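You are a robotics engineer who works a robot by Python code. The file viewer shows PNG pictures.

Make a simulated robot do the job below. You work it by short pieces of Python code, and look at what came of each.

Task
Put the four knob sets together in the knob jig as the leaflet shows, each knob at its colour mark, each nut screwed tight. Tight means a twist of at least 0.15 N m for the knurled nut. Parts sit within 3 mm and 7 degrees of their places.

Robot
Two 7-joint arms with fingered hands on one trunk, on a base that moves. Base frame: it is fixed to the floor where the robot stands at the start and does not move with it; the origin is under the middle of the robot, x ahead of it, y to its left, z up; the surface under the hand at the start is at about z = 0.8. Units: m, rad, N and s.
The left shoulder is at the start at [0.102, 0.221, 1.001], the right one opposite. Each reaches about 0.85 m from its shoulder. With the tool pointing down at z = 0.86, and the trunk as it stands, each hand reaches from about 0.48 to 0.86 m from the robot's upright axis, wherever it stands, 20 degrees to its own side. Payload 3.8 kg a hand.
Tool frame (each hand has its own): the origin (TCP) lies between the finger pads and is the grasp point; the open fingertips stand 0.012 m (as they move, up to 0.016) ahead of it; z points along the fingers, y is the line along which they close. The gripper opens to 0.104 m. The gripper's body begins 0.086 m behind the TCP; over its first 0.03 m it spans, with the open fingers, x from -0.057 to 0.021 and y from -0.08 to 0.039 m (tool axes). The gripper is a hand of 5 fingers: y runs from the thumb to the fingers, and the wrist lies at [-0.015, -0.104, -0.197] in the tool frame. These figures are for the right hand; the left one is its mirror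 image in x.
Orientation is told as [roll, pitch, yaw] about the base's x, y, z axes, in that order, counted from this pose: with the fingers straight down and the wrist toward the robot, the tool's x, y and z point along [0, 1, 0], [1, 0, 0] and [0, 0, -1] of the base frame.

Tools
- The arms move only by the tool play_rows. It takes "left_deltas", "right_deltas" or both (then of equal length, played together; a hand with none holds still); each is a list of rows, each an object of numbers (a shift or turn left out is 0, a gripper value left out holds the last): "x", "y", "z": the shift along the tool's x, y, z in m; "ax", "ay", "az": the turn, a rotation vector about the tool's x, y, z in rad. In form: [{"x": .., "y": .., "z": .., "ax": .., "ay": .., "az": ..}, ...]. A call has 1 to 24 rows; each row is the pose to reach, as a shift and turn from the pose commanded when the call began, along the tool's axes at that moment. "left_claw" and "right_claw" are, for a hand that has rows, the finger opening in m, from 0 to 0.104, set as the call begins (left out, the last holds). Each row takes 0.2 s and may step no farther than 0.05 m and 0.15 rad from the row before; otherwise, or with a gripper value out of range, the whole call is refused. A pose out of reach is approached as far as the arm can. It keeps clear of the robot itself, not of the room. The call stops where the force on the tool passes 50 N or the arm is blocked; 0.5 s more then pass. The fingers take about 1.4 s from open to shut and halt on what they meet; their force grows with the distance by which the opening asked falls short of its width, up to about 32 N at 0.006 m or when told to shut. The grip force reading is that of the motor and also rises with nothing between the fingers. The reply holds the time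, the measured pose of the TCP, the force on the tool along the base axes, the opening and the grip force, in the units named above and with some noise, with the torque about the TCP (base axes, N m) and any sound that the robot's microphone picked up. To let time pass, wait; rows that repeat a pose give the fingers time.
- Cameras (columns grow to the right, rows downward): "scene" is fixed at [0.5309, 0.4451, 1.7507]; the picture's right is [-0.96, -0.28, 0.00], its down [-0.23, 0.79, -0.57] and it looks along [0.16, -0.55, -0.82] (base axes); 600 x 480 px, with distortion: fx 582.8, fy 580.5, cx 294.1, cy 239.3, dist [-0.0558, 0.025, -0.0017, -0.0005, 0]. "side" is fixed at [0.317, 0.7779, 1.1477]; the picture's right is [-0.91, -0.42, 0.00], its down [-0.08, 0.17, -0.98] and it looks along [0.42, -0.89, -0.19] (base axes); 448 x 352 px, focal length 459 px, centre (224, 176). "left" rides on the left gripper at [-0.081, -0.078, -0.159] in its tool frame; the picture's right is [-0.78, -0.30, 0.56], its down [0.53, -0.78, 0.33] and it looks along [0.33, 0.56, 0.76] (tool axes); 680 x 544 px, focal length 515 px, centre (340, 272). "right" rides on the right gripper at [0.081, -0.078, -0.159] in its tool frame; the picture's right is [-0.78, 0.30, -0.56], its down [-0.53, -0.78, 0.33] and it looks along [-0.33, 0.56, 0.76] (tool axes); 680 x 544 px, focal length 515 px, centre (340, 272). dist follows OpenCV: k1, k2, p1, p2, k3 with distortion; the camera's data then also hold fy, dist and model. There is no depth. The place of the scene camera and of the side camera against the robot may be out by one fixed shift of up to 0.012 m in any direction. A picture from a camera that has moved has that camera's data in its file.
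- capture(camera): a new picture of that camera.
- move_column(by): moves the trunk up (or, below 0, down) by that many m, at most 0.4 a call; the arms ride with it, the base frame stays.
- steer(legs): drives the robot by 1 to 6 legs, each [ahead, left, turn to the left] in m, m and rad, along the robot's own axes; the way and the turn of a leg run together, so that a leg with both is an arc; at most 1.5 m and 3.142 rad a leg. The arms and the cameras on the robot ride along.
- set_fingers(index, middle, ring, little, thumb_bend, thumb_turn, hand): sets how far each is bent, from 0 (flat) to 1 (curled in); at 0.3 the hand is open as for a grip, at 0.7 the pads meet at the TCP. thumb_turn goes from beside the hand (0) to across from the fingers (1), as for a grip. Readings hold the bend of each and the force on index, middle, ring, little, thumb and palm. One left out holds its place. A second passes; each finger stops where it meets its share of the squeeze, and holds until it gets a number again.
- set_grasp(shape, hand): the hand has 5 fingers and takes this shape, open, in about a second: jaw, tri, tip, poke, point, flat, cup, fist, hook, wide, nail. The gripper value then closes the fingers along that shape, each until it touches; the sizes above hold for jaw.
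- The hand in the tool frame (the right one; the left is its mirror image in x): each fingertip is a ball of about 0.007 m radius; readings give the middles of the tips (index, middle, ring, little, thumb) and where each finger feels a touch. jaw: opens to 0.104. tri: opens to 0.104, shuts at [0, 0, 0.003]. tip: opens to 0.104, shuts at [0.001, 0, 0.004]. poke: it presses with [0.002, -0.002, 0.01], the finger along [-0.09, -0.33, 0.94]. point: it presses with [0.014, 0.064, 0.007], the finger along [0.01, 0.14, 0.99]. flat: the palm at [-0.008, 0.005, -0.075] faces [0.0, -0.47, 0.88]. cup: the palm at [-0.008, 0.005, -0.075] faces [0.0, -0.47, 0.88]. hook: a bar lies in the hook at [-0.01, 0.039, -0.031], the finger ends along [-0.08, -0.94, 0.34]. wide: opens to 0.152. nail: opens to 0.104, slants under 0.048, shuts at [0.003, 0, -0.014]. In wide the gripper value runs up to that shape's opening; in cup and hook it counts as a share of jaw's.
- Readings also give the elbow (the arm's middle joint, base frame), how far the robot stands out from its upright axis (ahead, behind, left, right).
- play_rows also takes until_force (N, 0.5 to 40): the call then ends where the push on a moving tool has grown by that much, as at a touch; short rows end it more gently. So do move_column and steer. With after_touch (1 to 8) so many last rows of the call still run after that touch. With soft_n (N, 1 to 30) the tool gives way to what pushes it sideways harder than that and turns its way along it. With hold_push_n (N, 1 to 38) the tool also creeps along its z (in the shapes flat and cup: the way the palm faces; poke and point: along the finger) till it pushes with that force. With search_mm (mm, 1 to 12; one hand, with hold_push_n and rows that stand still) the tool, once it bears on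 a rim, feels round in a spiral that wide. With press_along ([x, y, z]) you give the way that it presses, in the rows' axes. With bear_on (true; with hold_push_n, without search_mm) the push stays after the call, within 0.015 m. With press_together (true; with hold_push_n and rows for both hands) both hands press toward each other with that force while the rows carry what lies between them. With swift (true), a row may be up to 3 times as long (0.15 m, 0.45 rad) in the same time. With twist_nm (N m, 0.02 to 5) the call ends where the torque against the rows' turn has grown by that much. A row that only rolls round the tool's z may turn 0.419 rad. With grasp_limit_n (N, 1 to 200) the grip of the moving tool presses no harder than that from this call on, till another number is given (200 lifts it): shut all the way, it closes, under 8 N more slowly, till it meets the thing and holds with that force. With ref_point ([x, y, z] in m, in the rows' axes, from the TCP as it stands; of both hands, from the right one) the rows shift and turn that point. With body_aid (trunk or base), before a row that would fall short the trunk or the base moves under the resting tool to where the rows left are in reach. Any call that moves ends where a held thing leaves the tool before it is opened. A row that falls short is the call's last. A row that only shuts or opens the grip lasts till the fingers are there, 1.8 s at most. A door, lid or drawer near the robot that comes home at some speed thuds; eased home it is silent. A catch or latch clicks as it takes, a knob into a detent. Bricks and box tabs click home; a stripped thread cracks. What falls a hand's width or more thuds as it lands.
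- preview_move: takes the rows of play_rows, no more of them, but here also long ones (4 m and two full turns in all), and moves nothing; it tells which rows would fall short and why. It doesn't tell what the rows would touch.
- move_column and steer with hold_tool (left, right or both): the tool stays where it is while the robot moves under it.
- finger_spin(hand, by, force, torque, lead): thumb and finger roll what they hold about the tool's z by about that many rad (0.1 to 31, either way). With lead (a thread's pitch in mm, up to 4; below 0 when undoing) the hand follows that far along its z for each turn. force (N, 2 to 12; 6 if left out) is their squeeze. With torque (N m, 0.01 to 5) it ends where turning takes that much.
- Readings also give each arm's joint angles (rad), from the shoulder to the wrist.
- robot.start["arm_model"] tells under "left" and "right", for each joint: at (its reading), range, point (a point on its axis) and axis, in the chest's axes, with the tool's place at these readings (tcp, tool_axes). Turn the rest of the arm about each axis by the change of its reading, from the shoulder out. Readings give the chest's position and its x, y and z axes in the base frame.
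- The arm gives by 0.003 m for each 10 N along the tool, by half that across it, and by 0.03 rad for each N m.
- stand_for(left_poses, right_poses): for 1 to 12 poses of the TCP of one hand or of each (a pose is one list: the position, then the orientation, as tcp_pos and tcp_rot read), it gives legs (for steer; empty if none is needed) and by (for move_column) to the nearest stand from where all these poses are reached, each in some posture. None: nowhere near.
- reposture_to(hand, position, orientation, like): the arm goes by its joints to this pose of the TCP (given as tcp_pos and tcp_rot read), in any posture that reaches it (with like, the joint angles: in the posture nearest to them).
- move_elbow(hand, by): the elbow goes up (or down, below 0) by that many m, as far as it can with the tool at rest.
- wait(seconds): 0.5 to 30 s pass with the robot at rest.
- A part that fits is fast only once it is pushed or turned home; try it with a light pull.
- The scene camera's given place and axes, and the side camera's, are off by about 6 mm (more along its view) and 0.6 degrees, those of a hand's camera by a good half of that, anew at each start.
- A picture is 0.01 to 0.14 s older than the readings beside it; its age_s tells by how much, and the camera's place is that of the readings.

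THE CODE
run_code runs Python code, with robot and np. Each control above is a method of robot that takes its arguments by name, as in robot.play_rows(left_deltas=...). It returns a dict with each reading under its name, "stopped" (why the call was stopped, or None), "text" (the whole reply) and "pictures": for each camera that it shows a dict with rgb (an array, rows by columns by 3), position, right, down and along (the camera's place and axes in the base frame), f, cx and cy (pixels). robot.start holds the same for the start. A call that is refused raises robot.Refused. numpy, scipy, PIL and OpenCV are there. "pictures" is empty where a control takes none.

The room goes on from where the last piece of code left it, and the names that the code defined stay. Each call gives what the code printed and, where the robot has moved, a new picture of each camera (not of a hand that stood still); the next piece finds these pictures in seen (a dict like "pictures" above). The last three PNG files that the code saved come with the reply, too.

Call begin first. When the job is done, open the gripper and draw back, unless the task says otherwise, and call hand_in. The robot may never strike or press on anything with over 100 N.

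Request:
begin()

```text
The code runs in /workdir/runs/start0.
time_s: 0.0
left_tcp_pos: [0.5945, 0.0594, 1.1035]
left_tcp_rot: [0.001, 0.001, -0.001]
left_force: [-0.3, -0.2, 0.4]
left_moment: [0.0, 0.01, 0.01]
left_width: 0.1038
left_finger_force: 0.0
left_shape: jaw
left_bend: [0.3, 0.3, 0.3, 0.3, 0.3, 0.97]
left_finger forces: [0.0, 0.0, 0.0, 0.0, 0.0, 0.1]
left_fingertips: [[-0.0056, 0.0585, 0.0027], [0.0105, 0.0591, 0.0043], [0.0282, 0.0604, 0.0004], [0.0433, 0.0574, -0.0192], [0.0009, -0.0587, 0.0021]]
left_joint angles: [2.054, 0.267, -0.822, 1.403, 0.939, -2.011, 0.806]
left_elbow: [0.386, 0.2762, 1.0632]
right_tcp_pos: [0.3955, -0.4478, 1.0967]
right_tcp_rot: [0.001, -0.001, -0.001]
right_force: [0.9, 0.1, -0.8]
right_moment: [0.01, 0.0, 0.01]
right_width: 0.1036
right_finger_force: 0.0
right_shape: jaw
right_bend: [0.3, 0.3, 0.3, 0.3, 0.3, 0.97]
right_finger forces: [0.0, 0.0, 0.0, 0.0, 0.0, 0.0]
right_fingertips: [[0.0059, 0.0579, 0.0034], [-0.0112, 0.059, 0.0034], [-0.0278, 0.0588, 0.0001], [-0.0435, 0.0573, -0.0192], [-0.0005, -0.0589, 0.002]]
right_joint angles: [0.859, 1.525, 0.496, 1.836, 1.628, -1.948, 0.262]
right_elbow: [0.1241, -0.5131, 1.0149]
trunk travel left (down, up): [-0.1, 0.356]
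robot x, y, heading: [0.0024, 0.0011, -0.004]
stands out: [0.671, 0.318, 0.355, 0.573]
chest position: [0.0637, -0.0009, 1.0135]
chest axes: [[0.9459, 0.0, -0.3246], [0.0, 1.0, 0.0001], [0.3246, -0.0001, 0.9459]]
at 0 s; pictures: scene, right, left, side
```

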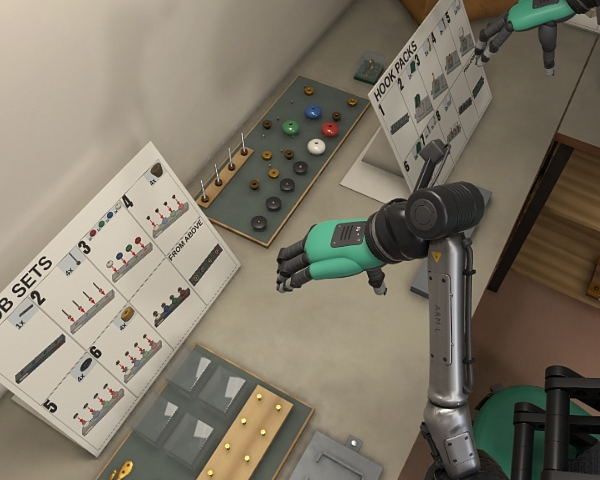

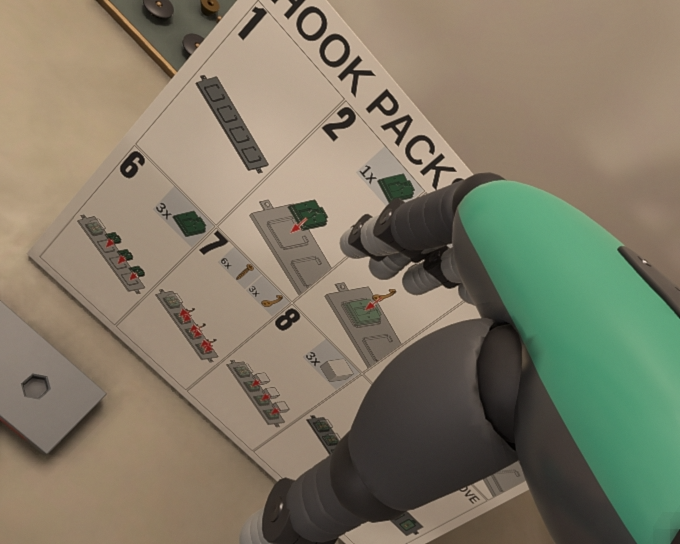

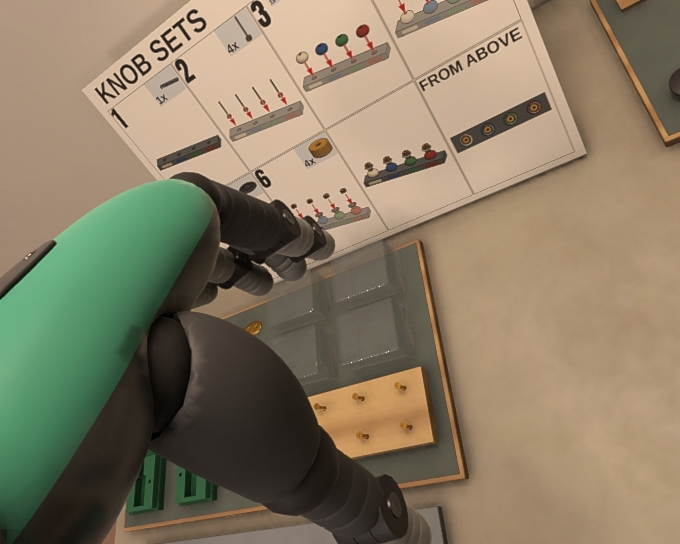

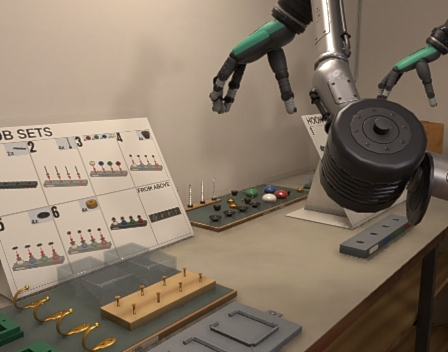

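```python
import numpy as np, cv2, os, time
from PIL import Image
print(robot.start.keys())
P=robot.start['pictures']
for k,v in P.items():
    print(k,{a:(b if a!='rgb' else b.shape) for a,b in v.items()})
print(robot.start['arm_model'])
def crop(img,box,s=4,name='c.png'):
    x0,y0,x1,y1=box
    im=Image.fromarray(np.asarray(img).astype(np.uint8)).crop(box).resize((int((x1-x0)*s),int((y1-y0)*s)),Image.LANCZOS)
    im.save(name)
crop(P['left']['rgb'],(80,0,600,260),2.6,'a.png')
crop(P['scene']['rgb'],(180,60,400,260),5,'b.png')
crop(P['scene']['rgb'],(0,130,250,460),4,'c.png')
print(os.getcwd())
```

```text
dict_keys(['stopped', 'text', 'time_s', 'left_tcp_pos', 'left_tcp_rot', 'left_force', 'left_moment', 'left_width', 'left_finger_force', 'left_shape', 'left_bend', 'left_finger forces', 'left_fingertips', 'left_joint angles', 'left_elbow', 'right_tcp_pos', 'right_tcp_rot', 'right_force', 'right_moment', 'right_width', 'right_finger_force', 'right_shape', 'right_bend', 'right_finger forces', 'right_fingertips', 'right_joint angles', 'right_elbow', 'trunk travel left (down, up)', 'robot x, y, heading', 'stands out', 'chest position', 'chest axes', 'pictures', 'arm_model'])
scene {'position': array([0.5309, 0.4451, 1.7507]), 'right': array([-0.9608, -0.2772,  0.    ]), 'down': array([-0.2272,  0.7873, -0.5732]), 'along': array([ 0.1589, -0.5507, -0.8194]), 'f': 582.8, 'cx': 294.1, 'cy': 239.3, 'fy': 580.5, 'dist': array([-0.0558,  0.025 , -0.0017, -0.0005,  0.    ]), 'model': 'radial', 'age_s': 0.102, 'rgb': (480, 600, 3)}
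right {'position': array([ 0.317 , -0.3663,  1.2542]), 'right': array([ 0.2972, -0.7758,  0.5566]), 'down': array([-0.7764, -0.5357, -0.3321]), 'along': array([ 0.5559, -0.3334, -0.7615]), 'f': 515.0, 'cx': 340.0, 'cy': 272.0, 'age_s': 0.086, 'rgb': (544, 680, 3)}
left {'position': array([ 0.5189, -0.0227,  1.2622]), 'right': array([-0.2965, -0.776 , -0.5567]), 'down': array([-0.7769,  0.535 , -0.3321]), 'along': array([ 0.5556,  0.3339, -0.7615]), 'f': 515.0, 'cx': 340.0, 'cy': 272.0, 'age_s': 0.096, 'rgb': (544, 680, 3)}
side {'position': array([0.317 , 0.7779, 1.1477]), 'right': array([-0.906 , -0.4233,  0.    ]), 'down': array([-0.0814,  0.1741, -0.9814]), 'along': array([ 0.4154, -0.8891, -0.1922]), 'f': 459.1, 'cx': 224.0, 'cy': 176.0, 'age_s': 0.097, 'rgb': (352, 448, 3)}
{'left': {'at': [2.0539, 0.26651, -0.82188, 1.40342, 0.93846, -2.0101, 0.80564], 'range': [[-1.15192, 2.96706], [-0.40143, 2.56563], [-2.56563, 2.56563], [0.03491, 2.51327], [-2.86234, 2.86234], [-2.00713, 2.00713], [-3.00197, 3.00197]], 'point': [[0.0396, 0.1522, 0.0002], [0.0396, 0.2212, 0.0001], [0.1144, 0.2443, 0.0394], [0.2847, 0.2772, 0.1516], [0.3102, 0.2199, 0.2407], [0.31, 0.0743, 0.4097], [0.3555, 0.0743, 0.3789]], 'axis': [[0.0, -1.0, 0.0001], [-0.4648, 0.0001, 0.8854], [-0.8542, -0.2634, -0.4483], [0.4992, -0.6568, -0.5651], [0.0012, 0.6528, -0.7576], [-0.404, -0.6927, -0.5975], [-0.8285, 0.0, 0.5601]], 'slides': [False, False, False, False, False, False, False], 'tcp': [0.4728, 0.0593, 0.257], 'tool_axes': [[0.0, 1.0, -0.0001], [0.9459, 0.0, 0.3246], [0.3246, -0.0001, -0.9459]]}, 'right': {'at': [0.85923, 1.52559, 0.49602, 1.83609, 1.62857, -1.94831, 0.2625], 'range': [[-1.15192, 2.96706], [-0.40143, 2.56563], [-2.56563, 2.56563], [0.03491, 2.51327], [-2.86234, 2.86234], [-2.00713, 2.00713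], [-3.00197, 3.00197]], 'point': [[0.0396, -0.152, 0.0002], [0.0396, -0.221, 0.0002], [0.0426, -0.3085, -0.0024], [0.0559, -0.5134, 0.0205], [0.0793, -0.5167, 0.1269], [0.1233, -0.4629, 0.3389], [0.1689, -0.4629, 0.3081]], 'axis': [[0.0, -1.0, 0.0001], [-0.6528, -0.0001, -0.7576], [0.0342, -0.999, -0.0294], [-0.9762, -0.0397, 0.213], [0.1975, 0.2412, 0.9502], [0.1453, -0.9658, 0.2149], [0.8284, 0.0, -0.5601]], 'slides': [False, False, False, False, False, False, False], 'tcp': [0.2861, -0.4479, 0.1862], 'tool_axes': [[0.0, 1.0, 0.0], [0.9459, 0.0, 0.3245], [0.3245, 0.0, -0.9459]]}}
/workdir/runs/start0
at 0 s; pictures: a.png, b.png, c.png
```

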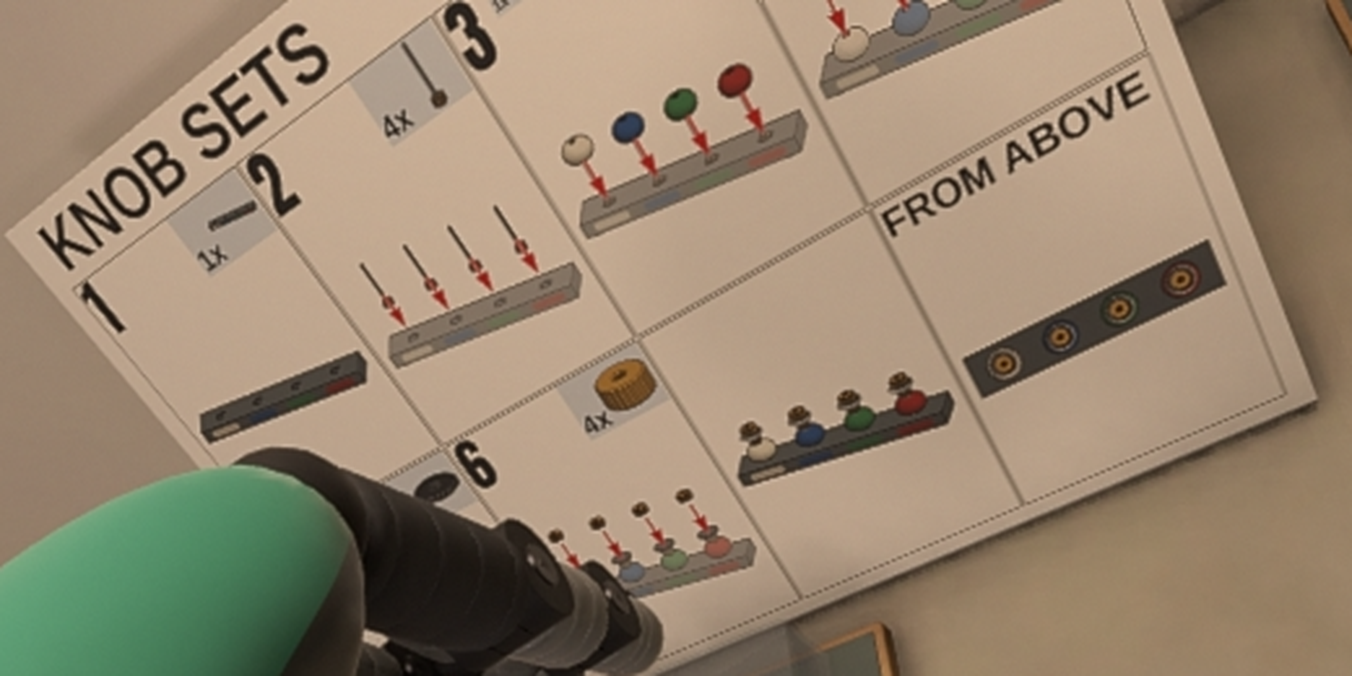

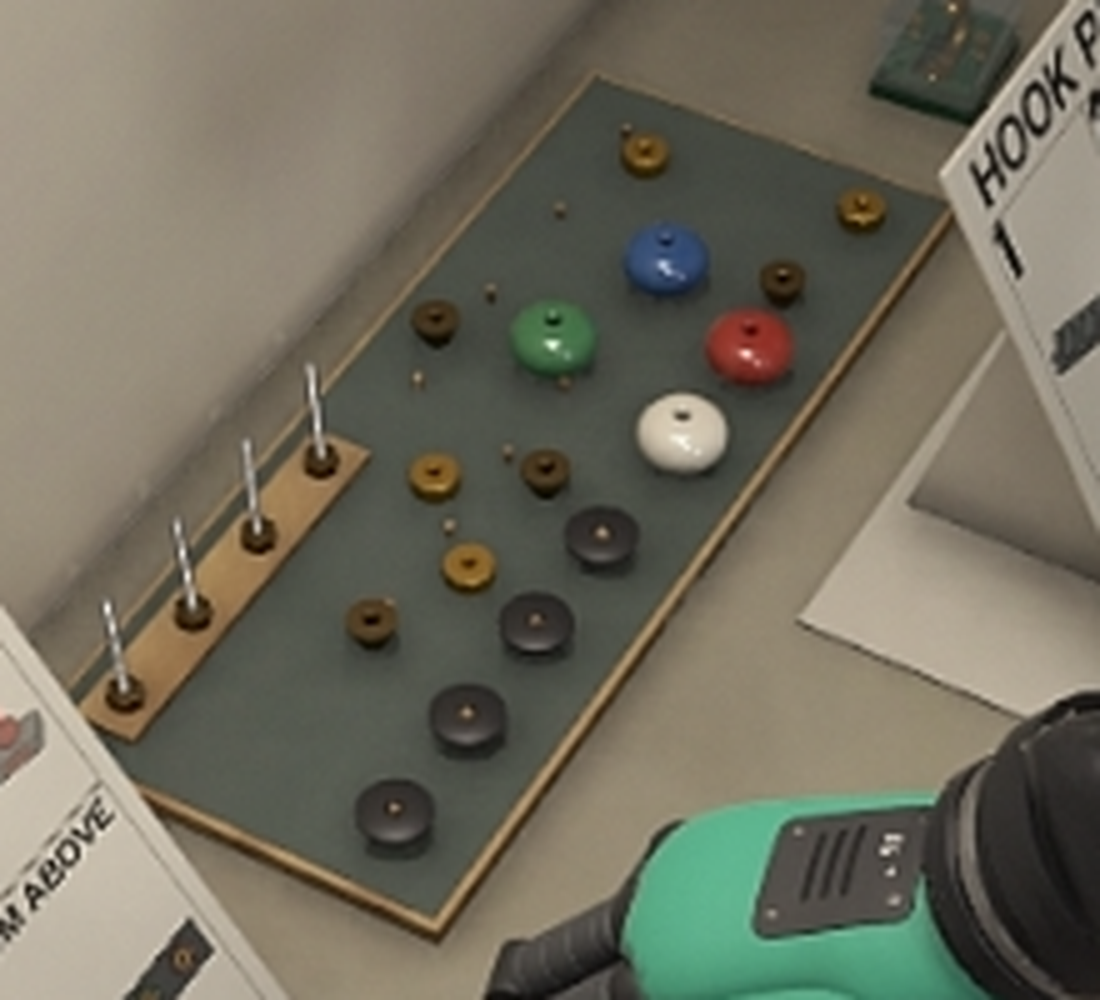

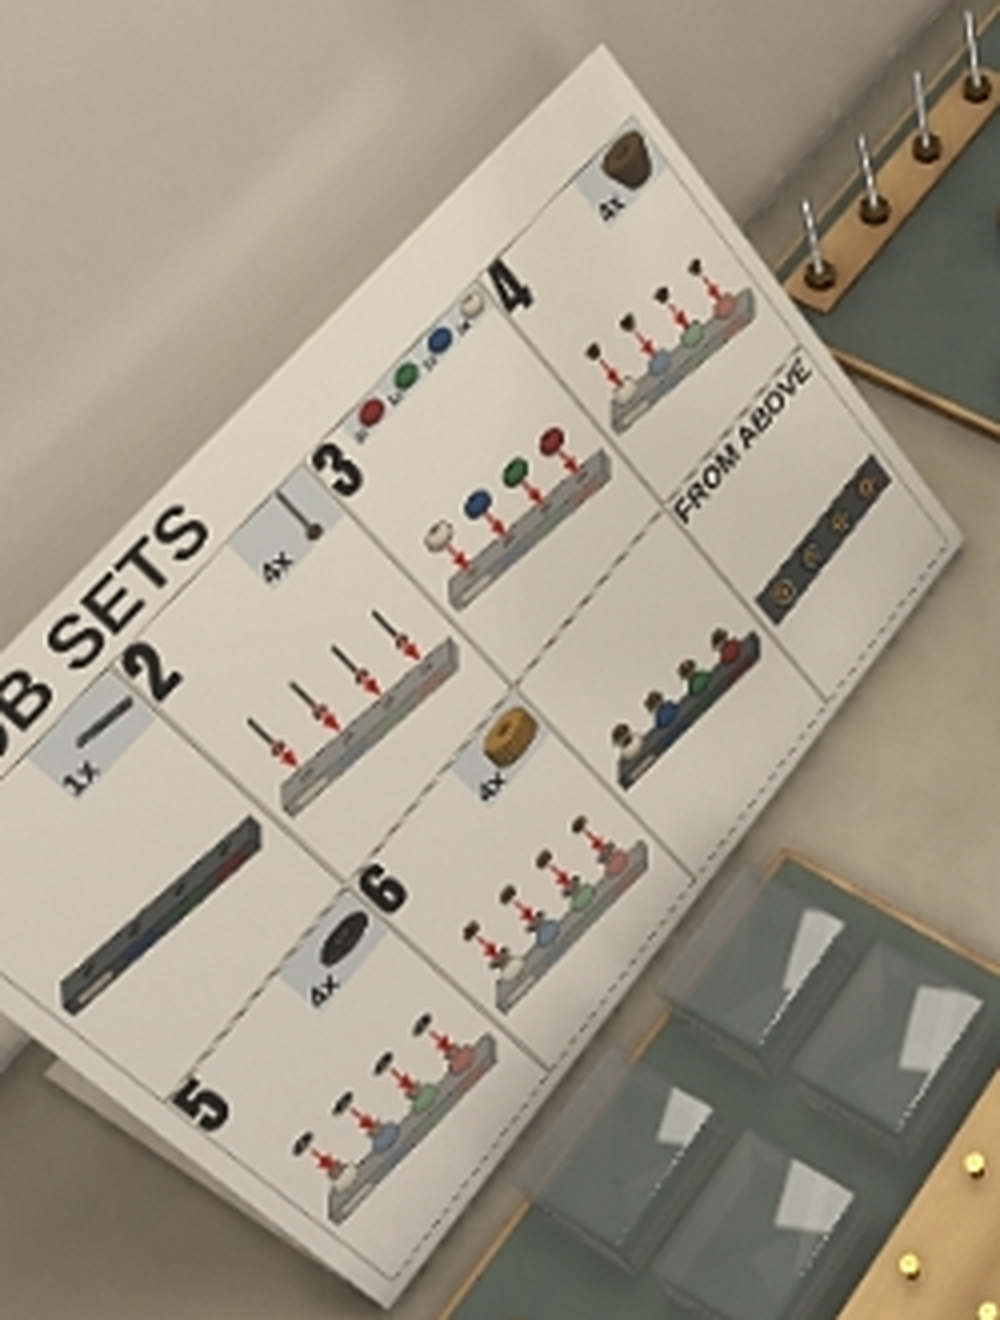

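```python
from scipy.spatial.transform import Rotation as Rot
np.set_printoptions(precision=4,suppress=True,linewidth=160)
def camR(c): return np.array([c['right'],c['down'],c['along']],float)
def ray(c,u,v):
    fy=c.get('fy',c['f'])
    if c.get('dist') is not None:
        K=np.array([[c['f'],0,c['cx']],[0,fy,c['cy']],[0,0,1]])
        x,y=cv2.undistortPoints(np.array([[[u,v]]],float),K,np.array(c['dist'],float))[0,0]
    else:
        x,y=(u-c['cx'])/c['f'],(v-c['cy'])/fy
    d=camR(c).T@np.array([x,y,1.]); return np.array(c['position'],float),d/np.linalg.norm(d)
def onz(c,u,v,z):
    o,d=ray(c,u,v); return o+d*(z-o[2])/d[2]
def proj(c,p):
    p=np.asarray(p,float)
    q=(p-np.array(c['position']))@camR(c).T
    x=q[...,0]/q[...,2];y=q[...,1]/q[...,2]
    if c.get('dist') is not None:
        k1,k2,p1,p2,k3=c['dist'];r2=x*x+y*y
        k=1+k1*r2+k2*r2**2+k3*r2**3
        x,y=x*k+2*p1*x*y+p2*(r2+2*x*x),y*k+p1*(r2+2*y*y)+2*p2*x*y
    return np.stack([c['f']*x+c['cx'],c.get('fy',c['f'])*y+c['cy']],-1)
def tri(obs):
    A=np.zeros((3,3));b=np.zeros(3)
    for c,u,v in obs:
        o,d=ray(c,u,v);M=np.eye(3)-np.outer(d,d);A+=M;b+=M@o
    p=np.linalg.solve(A,b)
    return p,[proj(c,p)-np.array([u,v]) for c,u,v in obs]
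S=P['scene']
def b2s(x,y): return 180+x/5,60+y/5
for n,(x,y) in dict(t1=(437,935),t2=(955,210),t3=(597,78),bolt1=(124,693),bolt4=(321,461),white=(683,435),red=(750,347),blue=(666,260),green=(553,338),w1=(394,812),w4=(602,537),nutfar=(645,155),nut2=(861,209)).items():
    print(n,onz(S,*b2s(x,y),0.81))
for n,(u,v) in dict(jigA=(411,290),jigB=(492,195),hookbase=(341,183),edge1=(400,478),edge2=(557,131),leafK=(240,265),leafK2=(97,456),wall=(190,195),wall2=(300,70)).items():
    print(n,onz(S,u,v,0.8))
print('leaf top', tri([(S,151,142),(P['side'],161,117)]))
print('hook top', tri([(S,368,96),(P['side'],302,115)]))
print('hook base', tri([(S,341,183),(P['side'],286,215)]))
print('tray corner', tri([(S,267,247),(P['side'],218,230)]))
print('jig', onz(P['right'],35,386,0.82),onz(P['right'],104,396,0.82),onz(P['right'],49,453,0.82))
crop(P['side']['rgb'],(170,100,448,290),4.5,'a.png')
```

```text
t1 [ 0.7583 -0.155   0.81  ]
t2 [ 0.6487 -0.6204  0.81  ]
t3 [ 0.8377 -0.6653  0.81  ]
bolt1 [ 0.9199 -0.2351  0.81  ]
bolt4 [ 0.8841 -0.3825  0.81  ]
white [ 0.7349 -0.442   0.81  ]
red [ 0.7197 -0.5039  0.81  ]
blue [ 0.7713 -0.5488  0.81  ]
green [ 0.8074 -0.4846  0.81  ]
w1 [ 0.7931 -0.2074  0.81  ]
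w4 [ 0.7529 -0.3735  0.81  ]
nutfar [ 0.8   -0.617  0.81 ]
nut2 [ 0.6916 -0.6086  0.81  ]
jigA [ 0.4715 -0.1424  0.8   ]
jigB [ 0.3444 -0.4201  0.8   ]
hookbase [ 0.6598 -0.3632  0.8   ]
edge1 [0.4298 0.1992 0.8   ]
edge2 [ 0.2141 -0.6582  0.8   ]
leafK [ 0.7988 -0.1064  0.8   ]
leafK2 [0.8997 0.3008 0.8   ]
wall [ 0.9576 -0.2428  0.8   ]
wall2 [ 0.8454 -0.6984  0.8   ]
leaf top (array([ 0.9226, -0.1348,  1.0771]), [array([ 8.9766, -1.5755]), array([-6.2143, -0.2361])])
hook top (array([ 0.6233, -0.33  ,  1.0782]), [array([-0.1472,  0.0167]), array([ 0.0933, -0.0089])])
hook base (array([ 0.6603, -0.3492,  0.815 ]), [array([-1.3339,  0.2008]), array([ 1.0694, -0.1177])])
tray corner (array([ 0.7603, -0.1471,  0.8189]), [array([-1.9996,  0.4132]), array([ 1.6814, -0.1288])])
jig [ 0.3946 -0.3635  0.82  ] [ 0.4092 -0.4086  0.82  ] [ 0.3589 -0.3966  0.82  ]
at 0 s; pictures: a.png
```

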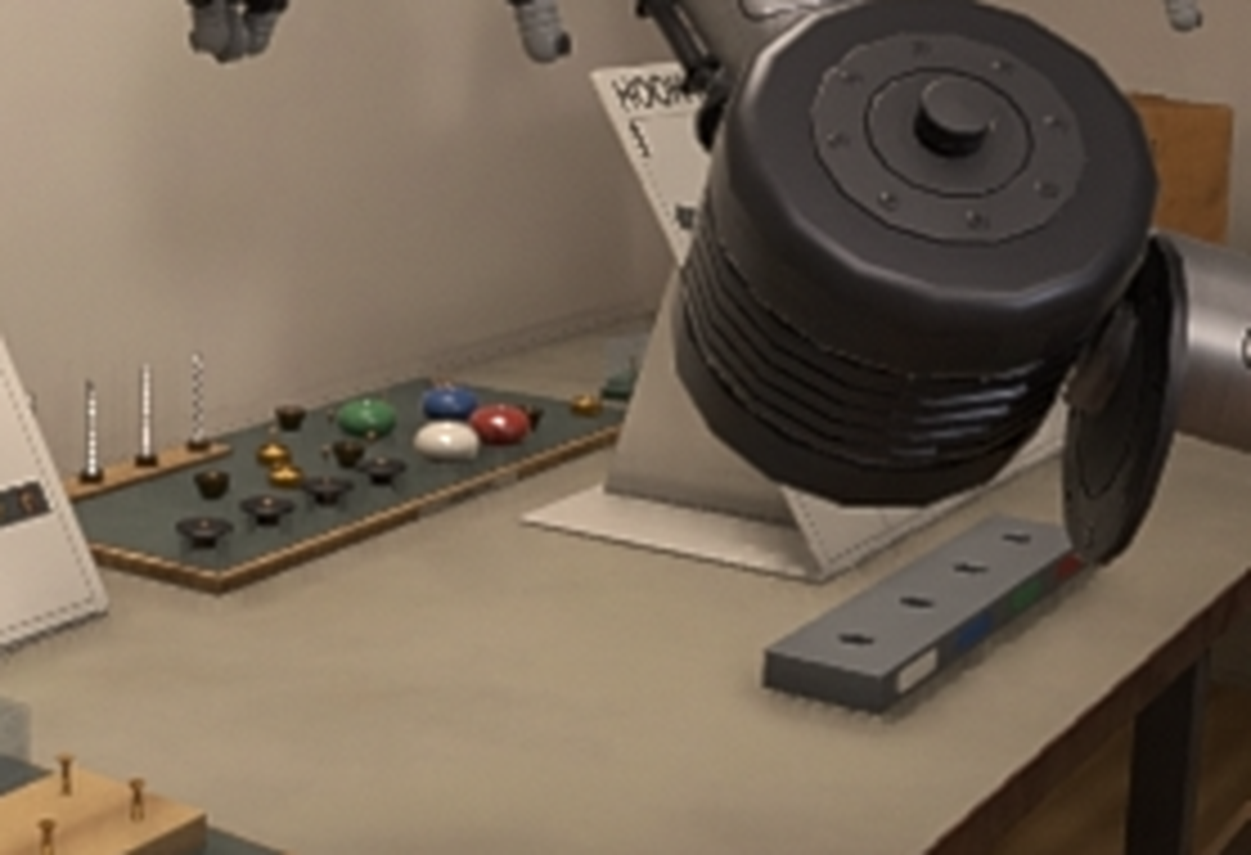

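```python
R0=np.array([[0,1,0],[1,0,0],[0,0,-1]],float).T
def rpy2R(rpy): return Rot.from_euler('xyz',rpy).as_matrix()@R0
def R2rpy(R): return Rot.from_matrix(R@R0.T).as_euler('xyz')
LAST={'r':robot.start}
def keep(r):
    LAST['r']=r; return r
def pose(h,r=None):
    r=r or LAST['r']; return np.array(r[h+'_tcp_pos'],float),rpy2R(r[h+'_tcp_rot'])
def brief(r,h=None):
    for hh in ([h] if h else ['left','right']):
        if hh+'_tcp_pos' in r:
            print(hh,'t',r['time_s'],'p',r[hh+'_tcp_pos'],'rot',r[hh+'_tcp_rot'],'F',r[hh+'_force'],'M',r[hh+'_moment'],'w',r[hh+'_width'],'gf',r[hh+'_finger_force'],'stop',r['stopped'])
rs=[keep(robot.wait(seconds=0.5)) for i in range(6)]
for r in rs: brief(r); print(r['robot x, y, heading'])
print(rs[-1]['text'])
r=keep(robot.move_column(by=0.2)); print(r['text'])
```

```text
left t 0.5 p [0.5945, 0.0593, 1.1036] rot [0.001, 0.001, -0.001] F [0.3, 0.2, -0.3] M [-0.04, -0.02, 0.0] w 0.1038 gf 0.1 stop None
right t 0.5 p [0.3955, -0.4478, 1.0967] rot [0.001, -0.001, -0.001] F [0.0, 0.0, -0.2] M [0.0, -0.02, 0.0] w 0.1036 gf 0.1 stop None
[0.0024, 0.0011, -0.004]
left t 1.0 p [0.5945, 0.0593, 1.1035] rot [0.001, 0.001, -0.001] F [-0.1, -0.3, 0.3] M [-0.02, 0.02, 0.0] w 0.1038 gf 0.0 stop None
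right t 1.0 p [0.3955, -0.4478, 1.0967] rot [0.001, -0.001, -0.001] F [-0.2, -0.9, 0.3] M [-0.01, 0.0, 0.01] w 0.1036 gf 0.1 stop None
[0.0024, 0.0011, -0.004]
left t 1.5 p [0.5945, 0.0594, 1.1035] rot [0.001, 0.001, -0.001] F [-0.1, 0.3, 0.3] M [-0.03, 0.01, 0.0] w 0.1038 gf 0.0 stop None
right t 1.5 p [0.3955, -0.4478, 1.0967] rot [0.001, -0.001, -0.001] F [-0.4, 0.5, -0.1] M [-0.01, 0.01, 0.0] w 0.1036 gf 0.1 stop None
[0.0024, 0.0011, -0.004]
left t 2.0 p [0.5945, 0.0594, 1.1036] rot [0.001, 0.001, -0.001] F [-0.3, -0.3, -0.5] M [-0.02, 0.02, -0.03] w 0.1038 gf 0.1 stop None
right t 2.0 p [0.3955, -0.4478, 1.0967] rot [0.001, -0.001, -0.001] F [-0.3, 0.0, 0.7] M [0.04, 0.03, -0.05] w 0.1036 gf 0.0 stop None
[0.0024, 0.0011, -0.004]
left t 2.5 p [0.5945, 0.0594, 1.1035] rot [0.001, 0.001, -0.001] F [0.5, 1.0, 0.1] M [0.0, -0.02, 0.01] w 0.1038 gf 0.1 stop None
right t 2.5 p [0.3955, -0.4478, 1.0967] rot [0.001, -0.001, -0.001] F [0.3, -0.1, 0.3] M [0.02, 0.0, 0.01] w 0.1036 gf 0.1 stop None
[0.0024, 0.0011, -0.004]
left t 3.1 p [0.5945, 0.0593, 1.1036] rot [0.001, 0.001, -0.001] F [0.1, -0.2, -0.7] M [-0.02, 0.0, 0.01] w 0.1038 gf 0.1 stop None
right t 3.1 p [0.3955, -0.4478, 1.0967] rot [0.001, -0.001, -0.001] F [0.2, -0.2, -0.8] M [-0.01, -0.02, -0.02] w 0.1036 gf 0.1 stop None
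[0.0024, 0.0011, -0.004]
time_s: 3.1
left_tcp_pos: [0.5945, 0.0593, 1.1036]
left_tcp_rot: [0.001, 0.001, -0.001]
left_force: [0.1, -0.2, -0.7]
left_mean force: [-0.28, 0.17, -0.09]
left_moment: [-0.02, 0.0, 0.01]
left_width: 0.1038
left_finger_force: 0.1
left_shape: jaw
left_bend: [0.3, 0.3, 0.3, 0.3, 0.3, 0.97]
left_finger forces: [0.1, 0.0, 0.0, 0.0, 0.0, 0.0]
left_fingertips: [[-0.0056, 0.0585, 0.0027], [0.0105, 0.0591, 0.0043], [0.0282, 0.0604, 0.0004], [0.0433, 0.0574, -0.0192], [0.0009, -0.0587, 0.0021]]
left_joint angles: [2.054, 0.267, -0.822, 1.403, 0.939, -2.011, 0.806]
left_elbow: [0.386, 0.2762, 1.0632]
right_tcp_pos: [0.3955, -0.4478, 1.0967]
right_tcp_rot: [0.001, -0.001, -0.001]
right_force: [0.2, -0.2, -0.8]
right_mean force: [-0.13, 0.05, -0.32]
right_moment: [-0.01, -0.02, -0.02]
right_width: 0.1036
right_finger_force: 0.1
right_shape: jaw
right_bend: [0.3, 0.3, 0.3, 0.3, 0.3, 0.97]
right_finger forces: [0.0, 0.0, 0.0, 0.0, 0.0, 0.1]
right_fingertips: [[0.0059, 0.0579, 0.0034], [-0.0112, 0.059, 0.0034], [-0.0278, 0.0588, 0.0001], [-0.0435, 0.0573, -0.0192], [-0.0005, -0.0589, 0.002]]
right_joint angles: [0.859, 1.525, 0.496, 1.836, 1.628, -1.948, 0.262]
right_elbow: [0.1241, -0.5131, 1.0149]
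trunk travel left (down, up): [-0.1, 0.356]
robot x, y, heading: [0.0024, 0.0011, -0.004]
stands out: [0.671, 0.318, 0.355, 0.573]
chest position: [0.0637, -0.0009, 1.0135]
chest axes: [[0.9459, 0.0, -0.3246], [0.0, 1.0, 0.0001], [0.3246, -0.0001, 0.9459]]
time_s: 6.0
left_tcp_pos: [0.598, 0.0586, 1.3015]
left_tcp_rot: [0.003, -0.003, -0.001]
left_force: [-0.1, -0.3, -1.1]
left_moment: [0.0, 0.03, -0.02]
left_width: 0.1038
left_finger_force: 0.1
left_shape: jaw
left_bend: [0.3, 0.3, 0.3, 0.3, 0.3, 0.97]
left_finger forces: [0.0, 0.1, 0.0, 0.0, 0.0, 0.1]
left_fingertips: [[-0.0056, 0.0585, 0.0027], [0.0105, 0.0591, 0.0043], [0.0282, 0.0604, 0.0004], [0.0433, 0.0574, -0.0192], [0.0009, -0.0587, 0.0021]]
left_joint angles: [1.695, 0.093, -0.656, 1.126, 0.616, -1.901, 0.565]
left_elbow: [0.3195, 0.2304, 1.2664]
right_tcp_pos: [0.3962, -0.4484, 1.2952]
right_tcp_rot: [0.002, -0.001, -0.001]
right_force: [-0.5, 0.0, -0.3]
right_moment: [-0.03, 0.0, -0.04]
right_width: 0.1036
right_finger_force: 0.0
right_shape: jaw
right_bend: [0.3, 0.3, 0.3, 0.3, 0.3, 0.97]
right_finger forces: [0.0, 0.1, 0.0, 0.1, 0.1, 0.0]
right_fingertips: [[0.0059, 0.0579, 0.0034], [-0.0112, 0.059, 0.0034], [-0.0278, 0.0588, 0.0001], [-0.0435, 0.0573, -0.0192], [-0.0005, -0.0589, 0.002]]
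right_joint angles: [0.485, 1.789, 0.234, 1.738, 1.78, -1.536, 0.215]
right_elbow: [0.0274, -0.506, 1.3028]
trunk travel left (down, up): [-0.3, 0.156]
robot x, y, heading: [0.0025, 0.0011, -0.004]
stands out: [0.672, 0.318, 0.305, 0.57]
chest position: [-0.0092, -0.0, 1.2267]
chest axes: [[0.9977, 0.0001, -0.0678], [0.0, 1.0, 0.0002], [0.0678, -0.0002, 0.9977]]
at 6 s; pictures: scene, right, left, side
```

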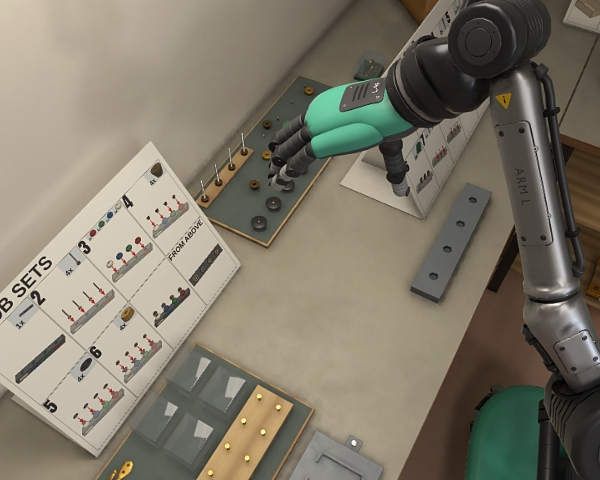

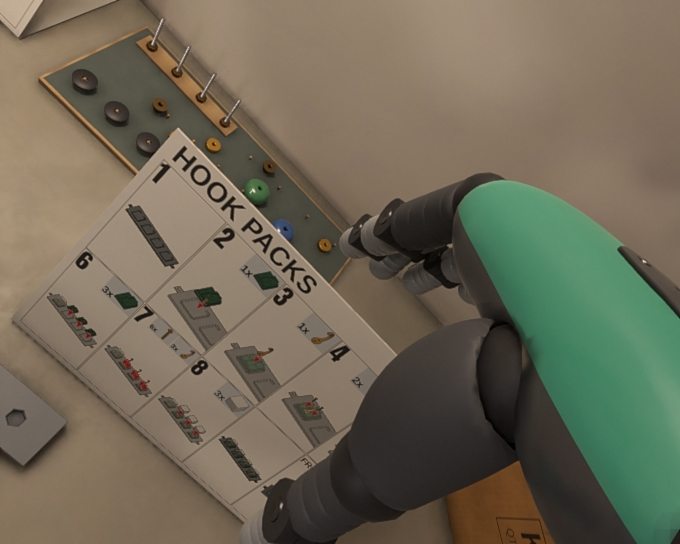

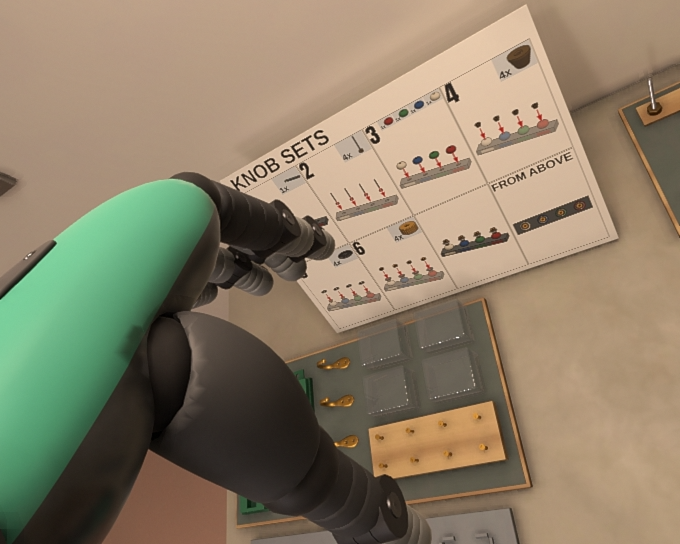

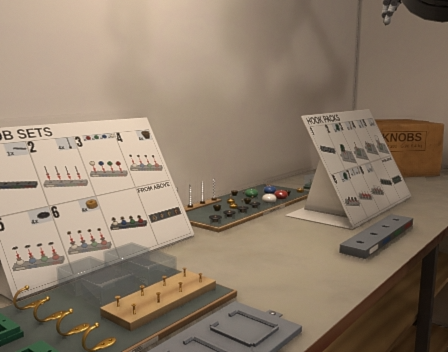

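```python
P1=dict(seen)
KEYS=['x','y','z','ax','ay','az']
def mkrows(p0,Ra,wps,step=0.03,astep=0.1):
    """wps: list of (p,R) absolute; returns list of absolute poses, interpolated"""
    out=[];pa,Rb=p0,Ra
    for p,R in wps:
        p=np.asarray(p,float)
        rv=Rot.from_matrix(Rb.T@R).as_rotvec()
        n=max(1,int(np.ceil(max(np.linalg.norm(p-pa)/step,np.linalg.norm(rv)/astep)-1e-9)))
        for i in range(1,n+1):
            out.append((pa+(p-pa)*i/n,Rb@Rot.from_rotvec(rv*i/n).as_matrix()))
        pa,Rb=p,R
    return out
def torows(p0,Ra,ps):
    return [dict(zip(KEYS,map(float,np.r_[Ra.T@(p-p0),Rot.from_matrix(Ra.T@R).as_rotvec()]))) for p,R in ps]
def play(h,rows,claw=None,**kw):
    a={h+'_deltas':rows}
    if claw is not None: a[h+'_claw']=float(claw)
    return keep(robot.play_rows(**a,**kw))
def goto(h,p=None,R=None,claw=None,step=0.03,astep=0.1,via=(),quiet=False,**kw):
    p0,Ra=pose(h)
    p=p0 if p is None else np.asarray(p,float); R=Ra if R is None else R
    ps=mkrows(p0,Ra,list(via)+[(p,R)],step,astep)
    while ps:
        p0,Ra=pose(h)
        r=play(h,torows(p0,Ra,ps[:24]),claw,**kw); ps=ps[24:]; claw=None
        if r['stopped']: break
    if not quiet or r['stopped']: brief(r,h)
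    return r
def preview(h,p,R,via=()):
    p0,Ra=pose(h)
    ps=mkrows(p0,Ra,list(via)+[(np.asarray(p,float),R)],10,10)
    return robot.preview_move(**{h+'_deltas':torows(p0,Ra,ps)})['text']
AM=robot.start['arm_model']
def fk(h,q,chest=None):
    m=AM[h]; Rm=np.eye(3); t=np.zeros(3); pts=[];axs=[]
    for i in range(7):
        a=np.array(m['axis'][i],float);a/=np.linalg.norm(a);c=np.array(m['point'][i])
        pts.append(Rm@c+t);axs.append(Rm@a)
        Ri=Rot.from_rotvec(a*(q[i]-m['at'][i])).as_matrix()
        t=Rm@(c-Ri@c)+t;Rm=Rm@Ri
    p=Rm@np.array(m['tcp'])+t;R=Rm@np.array(m['tool_axes']).T
    if chest is None: chest=getchest()
    cp,cR=chest
    return cR@p+cp,cR@R,np.array(pts)@cR.T+cp,np.array(axs)@cR.T
def getchest(r=None):
    r=r or LAST['r']; return np.array(r['chest position']),np.array(r['chest axes']).T
for h in ['left','right']:
    p,R,pts,_=fk(h,LAST['r'][h+'_joint angles']);print(p,R2rpy(R),pose(h)[0]);print(pts)
for z in (0.1,0.2,0.3,0.4): print(z,onz(P1['scene'],467,440,z))
for sh in ['tri','tip','nail']:
    r=keep(robot.set_grasp(shape=sh,hand='right'))
    for w in [0.06,0.04,0.02,0.0]:
        r=play('right',[{}],claw=w)
        print(sh,w,r['right_width'],r['right_fingertips'],r['right_bend'])
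        if w==0.02:
            c=robot.capture(camera='right')['pictures']['right']; Image.fromarray(c['rgb']).save(f'{sh}.png')
```

```text
[0.5965 0.059  1.3019] [ 0.0014 -0.0051 -0.0017] [0.598  0.0586 1.3015]
[[0.0303 0.1522 1.2242]
 [0.0303 0.2212 1.2242]
 [0.1174 0.2294 1.2291]
 [0.3209 0.2304 1.2642]
 [0.3933 0.1873 1.3333]
 [0.4911 0.0739 1.4987]
 [0.5244 0.0739 1.4549]]
[ 0.3968 -0.4483  1.2949] [ 0.0005 -0.0001 -0.0013] [ 0.3962 -0.4484  1.2952]
[[ 0.0303 -0.152   1.2242]
 [ 0.0303 -0.221   1.2242]
 [ 0.0226 -0.3065  1.2415]
 [ 0.0283 -0.5047  1.2997]
 [ 0.1137 -0.5106  1.3672]
 [ 0.2923 -0.4633  1.4922]
 [ 0.3255 -0.4633  1.4482]]
0.1 [ 0.1921 -0.1343  0.1   ]
0.2 [ 0.2126 -0.0992  0.2   ]
0.3 [ 0.2332 -0.0641  0.3   ]
0.4 [ 0.2537 -0.029   0.4   ]
tri 0.06 0.0591 [[0.0088, 0.0363, 0.0037], [-0.0089, 0.0372, 0.0037], [-0.0246, -0.0076, -0.0551], [-0.0354, -0.008, -0.0616], [0.0, -0.0377, 0.0024]] [0.47, 0.47, 0.95, 0.96, 0.47, 1.0]
tri 0.04 0.04 [[0.0087, 0.027, 0.0043], [-0.0088, 0.0268, 0.0034], [-0.0246, -0.0076, -0.0551], [-0.0354, -0.008, -0.0616], [0.0004, -0.0284, 0.0028]] [0.55, 0.55, 0.95, 0.96, 0.55, 1.0]
tri 0.02 0.018 [[0.008, 0.0128, 0.003], [-0.0085, 0.0134, 0.0027], [-0.0249, -0.007, -0.0567], [-0.036, -0.0079, -0.0633], [0.0004, -0.0101, 0.0008]] [0.66, 0.66, 0.96, 0.97, 0.64, 1.0]
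tri 0.0 0.0002 [[0.0072, 0.0015, 0.0036], [-0.0091, 0.0033, 0.0012], [-0.0249, -0.007, -0.0567], [-0.036, -0.0079, -0.0633], [-0.0009, -0.0051, 0.0019]] [0.7, 0.71, 0.96, 0.97, 0.7, 1.0]
tip 0.06 0.0596 [[0.0004, 0.0361, 0.0035], [-0.0092, -0.0041, -0.047], [-0.0249, -0.0068, -0.057], [-0.0362, -0.0083, -0.0601], [0.0002, -0.0365, 0.0027]] [0.47, 0.93, 0.95, 0.96, 0.47, 1.0]
tip 0.04 0.0399 [[0.0001, 0.0261, 0.0027], [-0.0092, -0.0041, -0.047], [-0.025, -0.0074, -0.0547], [-0.0362, -0.0083, -0.0601], [0.0002, -0.0283, 0.0036]] [0.55, 0.93, 0.95, 0.96, 0.54, 1.0]
tip 0.02 0.019 [[0.0003, 0.0105, 0.0016], [-0.0082, -0.0032, -0.0477], [-0.0254, -0.0072, -0.0567], [-0.0373, -0.008, -0.0617], [0.0007, -0.0127, 0.0016]] [0.69, 0.93, 0.95, 0.96, 0.63, 1.0]
tip 0.0 0.0001 [[0.0017, 0.0028, 0.0036], [-0.0089, -0.0034, -0.0492], [-0.025, -0.0074, -0.0572], [-0.036, -0.008, -0.0636], [-0.0004, -0.0042, 0.0018]] [0.7, 0.94, 0.96, 0.97, 0.71, 1.0]
nail 0.06 0.0607 [[0.0001, 0.0369, -0.0051], [-0.009, -0.0037, -0.0475], [-0.0251, -0.0066, -0.0563], [-0.0366, -0.0076, -0.0616], [-0.0015, -0.0384, -0.0059]] [0.51, 0.93, 0.95, 0.96, 0.38, 1.0]
nail 0.04 0.0406 [[0.0009, 0.0265, -0.0127], [-0.009, -0.0037, -0.0475], [-0.0251, -0.0066, -0.0563], [-0.0366, -0.0076, -0.0616], [0.0012, -0.0275, -0.0154]] [0.65, 0.93, 0.95, 0.96, 0.43, 1.0]
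nail 0.02 0.0208 [[0.0012, 0.018, -0.0135], [-0.009, -0.0037, -0.0475], [-0.0252, -0.0072, -0.0552], [-0.0361, -0.0074, -0.0625], [0.0025, -0.0182, -0.0152]] [0.72, 0.93, 0.95, 0.96, 0.5, 1.0]
nail 0.0 0.0001 [[0.0051, 0.0051, -0.0128], [-0.009, -0.0037, -0.0475], [-0.0252, -0.0072, -0.0552], [-0.0361, -0.0074, -0.0625], [0.0011, -0.0085, -0.0157]] [0.76, 0.93, 0.95, 0.96, 0.5, 1.0]
at 24 s; pictures: scene, right, side, tri.png, tip.png, nail.png
```

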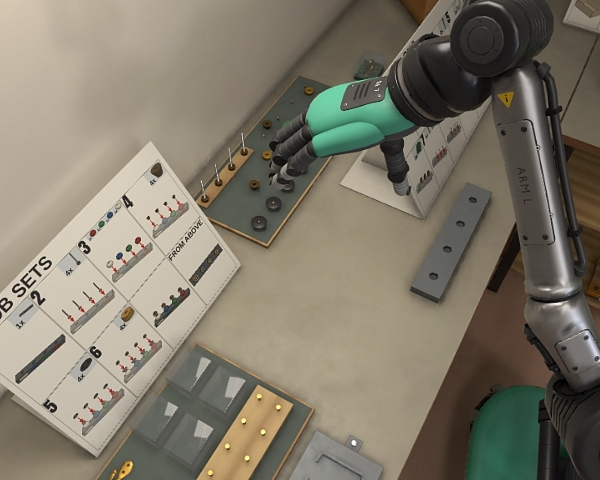

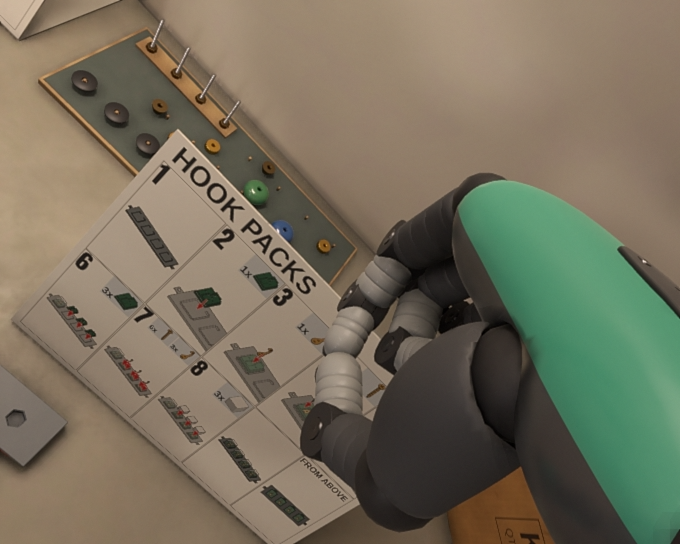

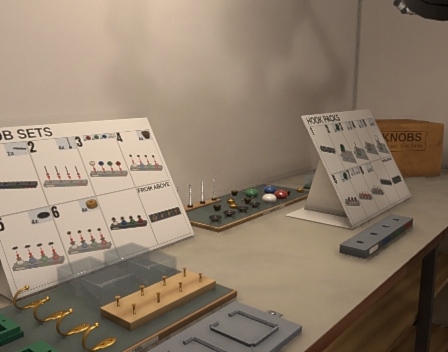

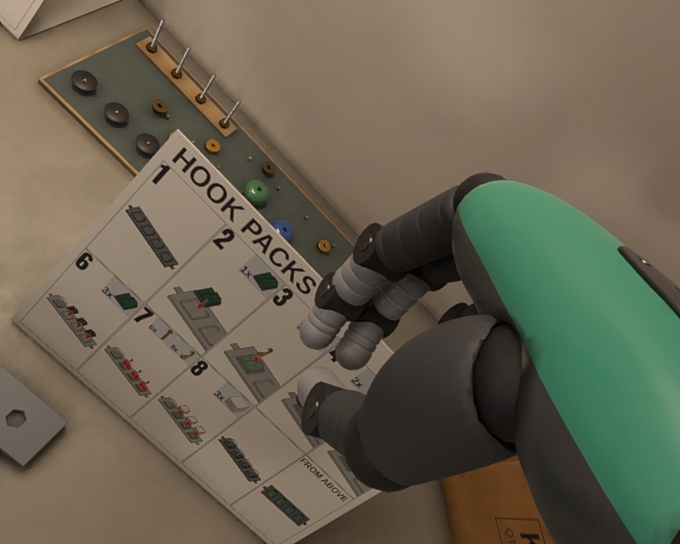

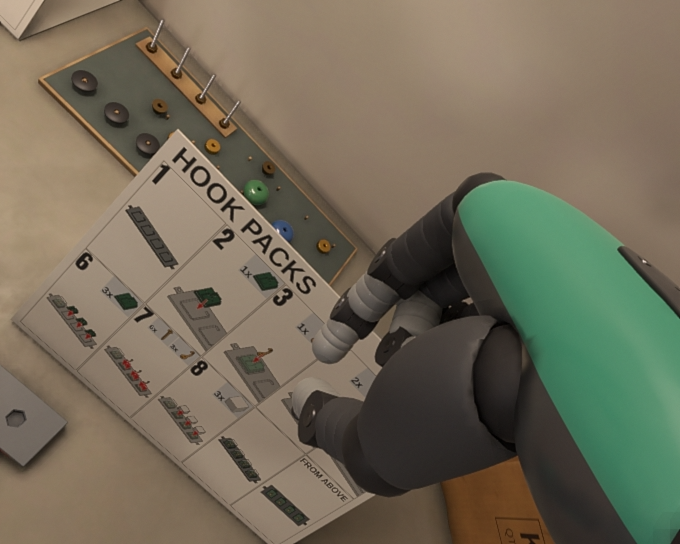

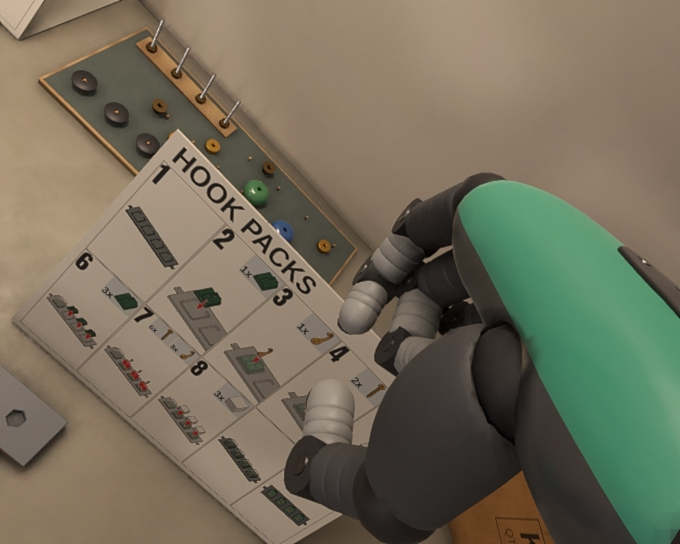

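```python
P2=dict(seen)
S=P2['scene']
crop(S['rgb'],(380,100,600,480),3.4,'a.png')
crop(P['scene']['rgb'],(380,100,600,480),3.4,'b.png')
th=np.radians(-14.1)
U=np.array([np.cos(th),np.sin(th),0]);V=np.array([-np.sin(th),np.cos(th),0]);Z=np.array([0,0,1.])
def uv(p): return np.array([np.dot(p,U),np.dot(p,V),p[2]])
def xy(u,v,z): return u*U+v*V+z*Z
print('leg foot',uv(onz(P['scene'],493,290,0)),'leg top',uv(onz(P['scene'],563,150,0.76)))
print('hook top', uv(tri([(S,368,96),(P1['right'],178,128)])[0]),tri([(S,368,96),(P1['right'],178,128)])[1])
q=tri([(S,421,220),(P1['right'],12,321),(P['right'],28,257)]);print('hook bottom',uv(q[0]),q[1])
q=tri([(S,151,142),(P1['left'],527,5)]);print('knob top',uv(q[0]),q[1])
q=tri([(S,240,265),(P1['left'],619,238),(P['left'],586,154)]);print('knob bottom',uv(q[0]),q[1])
q=tri([(S,471,199),(P1['right'],16,418),(P['right'],35,386)]);print('pocket4',uv(q[0]),q[1])
for u,v in [(433,276),(447,250),(460,224),(472,199)]: print(uv(onz(S,u,v,0.82)))
print(robot.stand_for(left_poses=[list(xy(0.926,-0.403,0.83))+[0,0,th-1.0],list(xy(0.82,-0.42,0.83))+[0,0,th-1.3]]))
print(robot.stand_for(left_poses=[list(xy(0.95,0,0.86))+[0,0,th],list(xy(0.95,-0.155,0.86))+[0,0,th],list(xy(0.47,-0.05,0.86))+[0,0,th-1],list(xy(0.47,-0.26,0.86))+[0,0,th-1]]))
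```

```text
leg foot [ 0.3154 -0.6582  0.    ] leg top [ 0.3367 -0.5787  0.76  ]
hook top [ 0.6891 -0.178   1.07  ] [array([-0.3215, -0.4412]), array([-0.8646,  0.5413])]
hook bottom [ 0.5404 -0.1787  0.8092] [array([-0.3082, -0.1649]), array([-1.7508,  0.6001]), array([ 1.705 , -0.1803])]
knob top [0.9426 0.1003 1.0725] [array([-0.2391, -0.4649]), array([0.0032, 0.921 ])]
knob bottom [0.7951 0.1    0.8182] [array([-0.7584, -0.5939]), array([0.9144, 1.4356]), array([-0.5363, -0.0171])]
pocket4 [ 0.4695 -0.2582  0.8362] [array([-0.2933, -0.1168]), array([-2.1239,  0.7231]), array([ 2.3051, -0.3152])]
[ 0.4666 -0.0596  0.82  ]
[ 0.4658 -0.1282  0.82  ]
[ 0.4665 -0.2003  0.82  ]
[ 0.4682 -0.2737  0.82  ]
{'stopped': None, 'text': 'legs: [[0.075, -0.375, 0.0], [0.0, 0.0, -1.047]]\nby: -0.2', 'legs': [[0.075, -0.375, 0.0], [0.0, 0.0, -1.047]], 'by': -0.2, 'pictures': {}}
{'stopped': None, 'text': 'legs: None\nby: None', 'legs': None, 'by': None, 'pictures': {}}
at 24 s; pictures: scene, side, a.png, b.png
```

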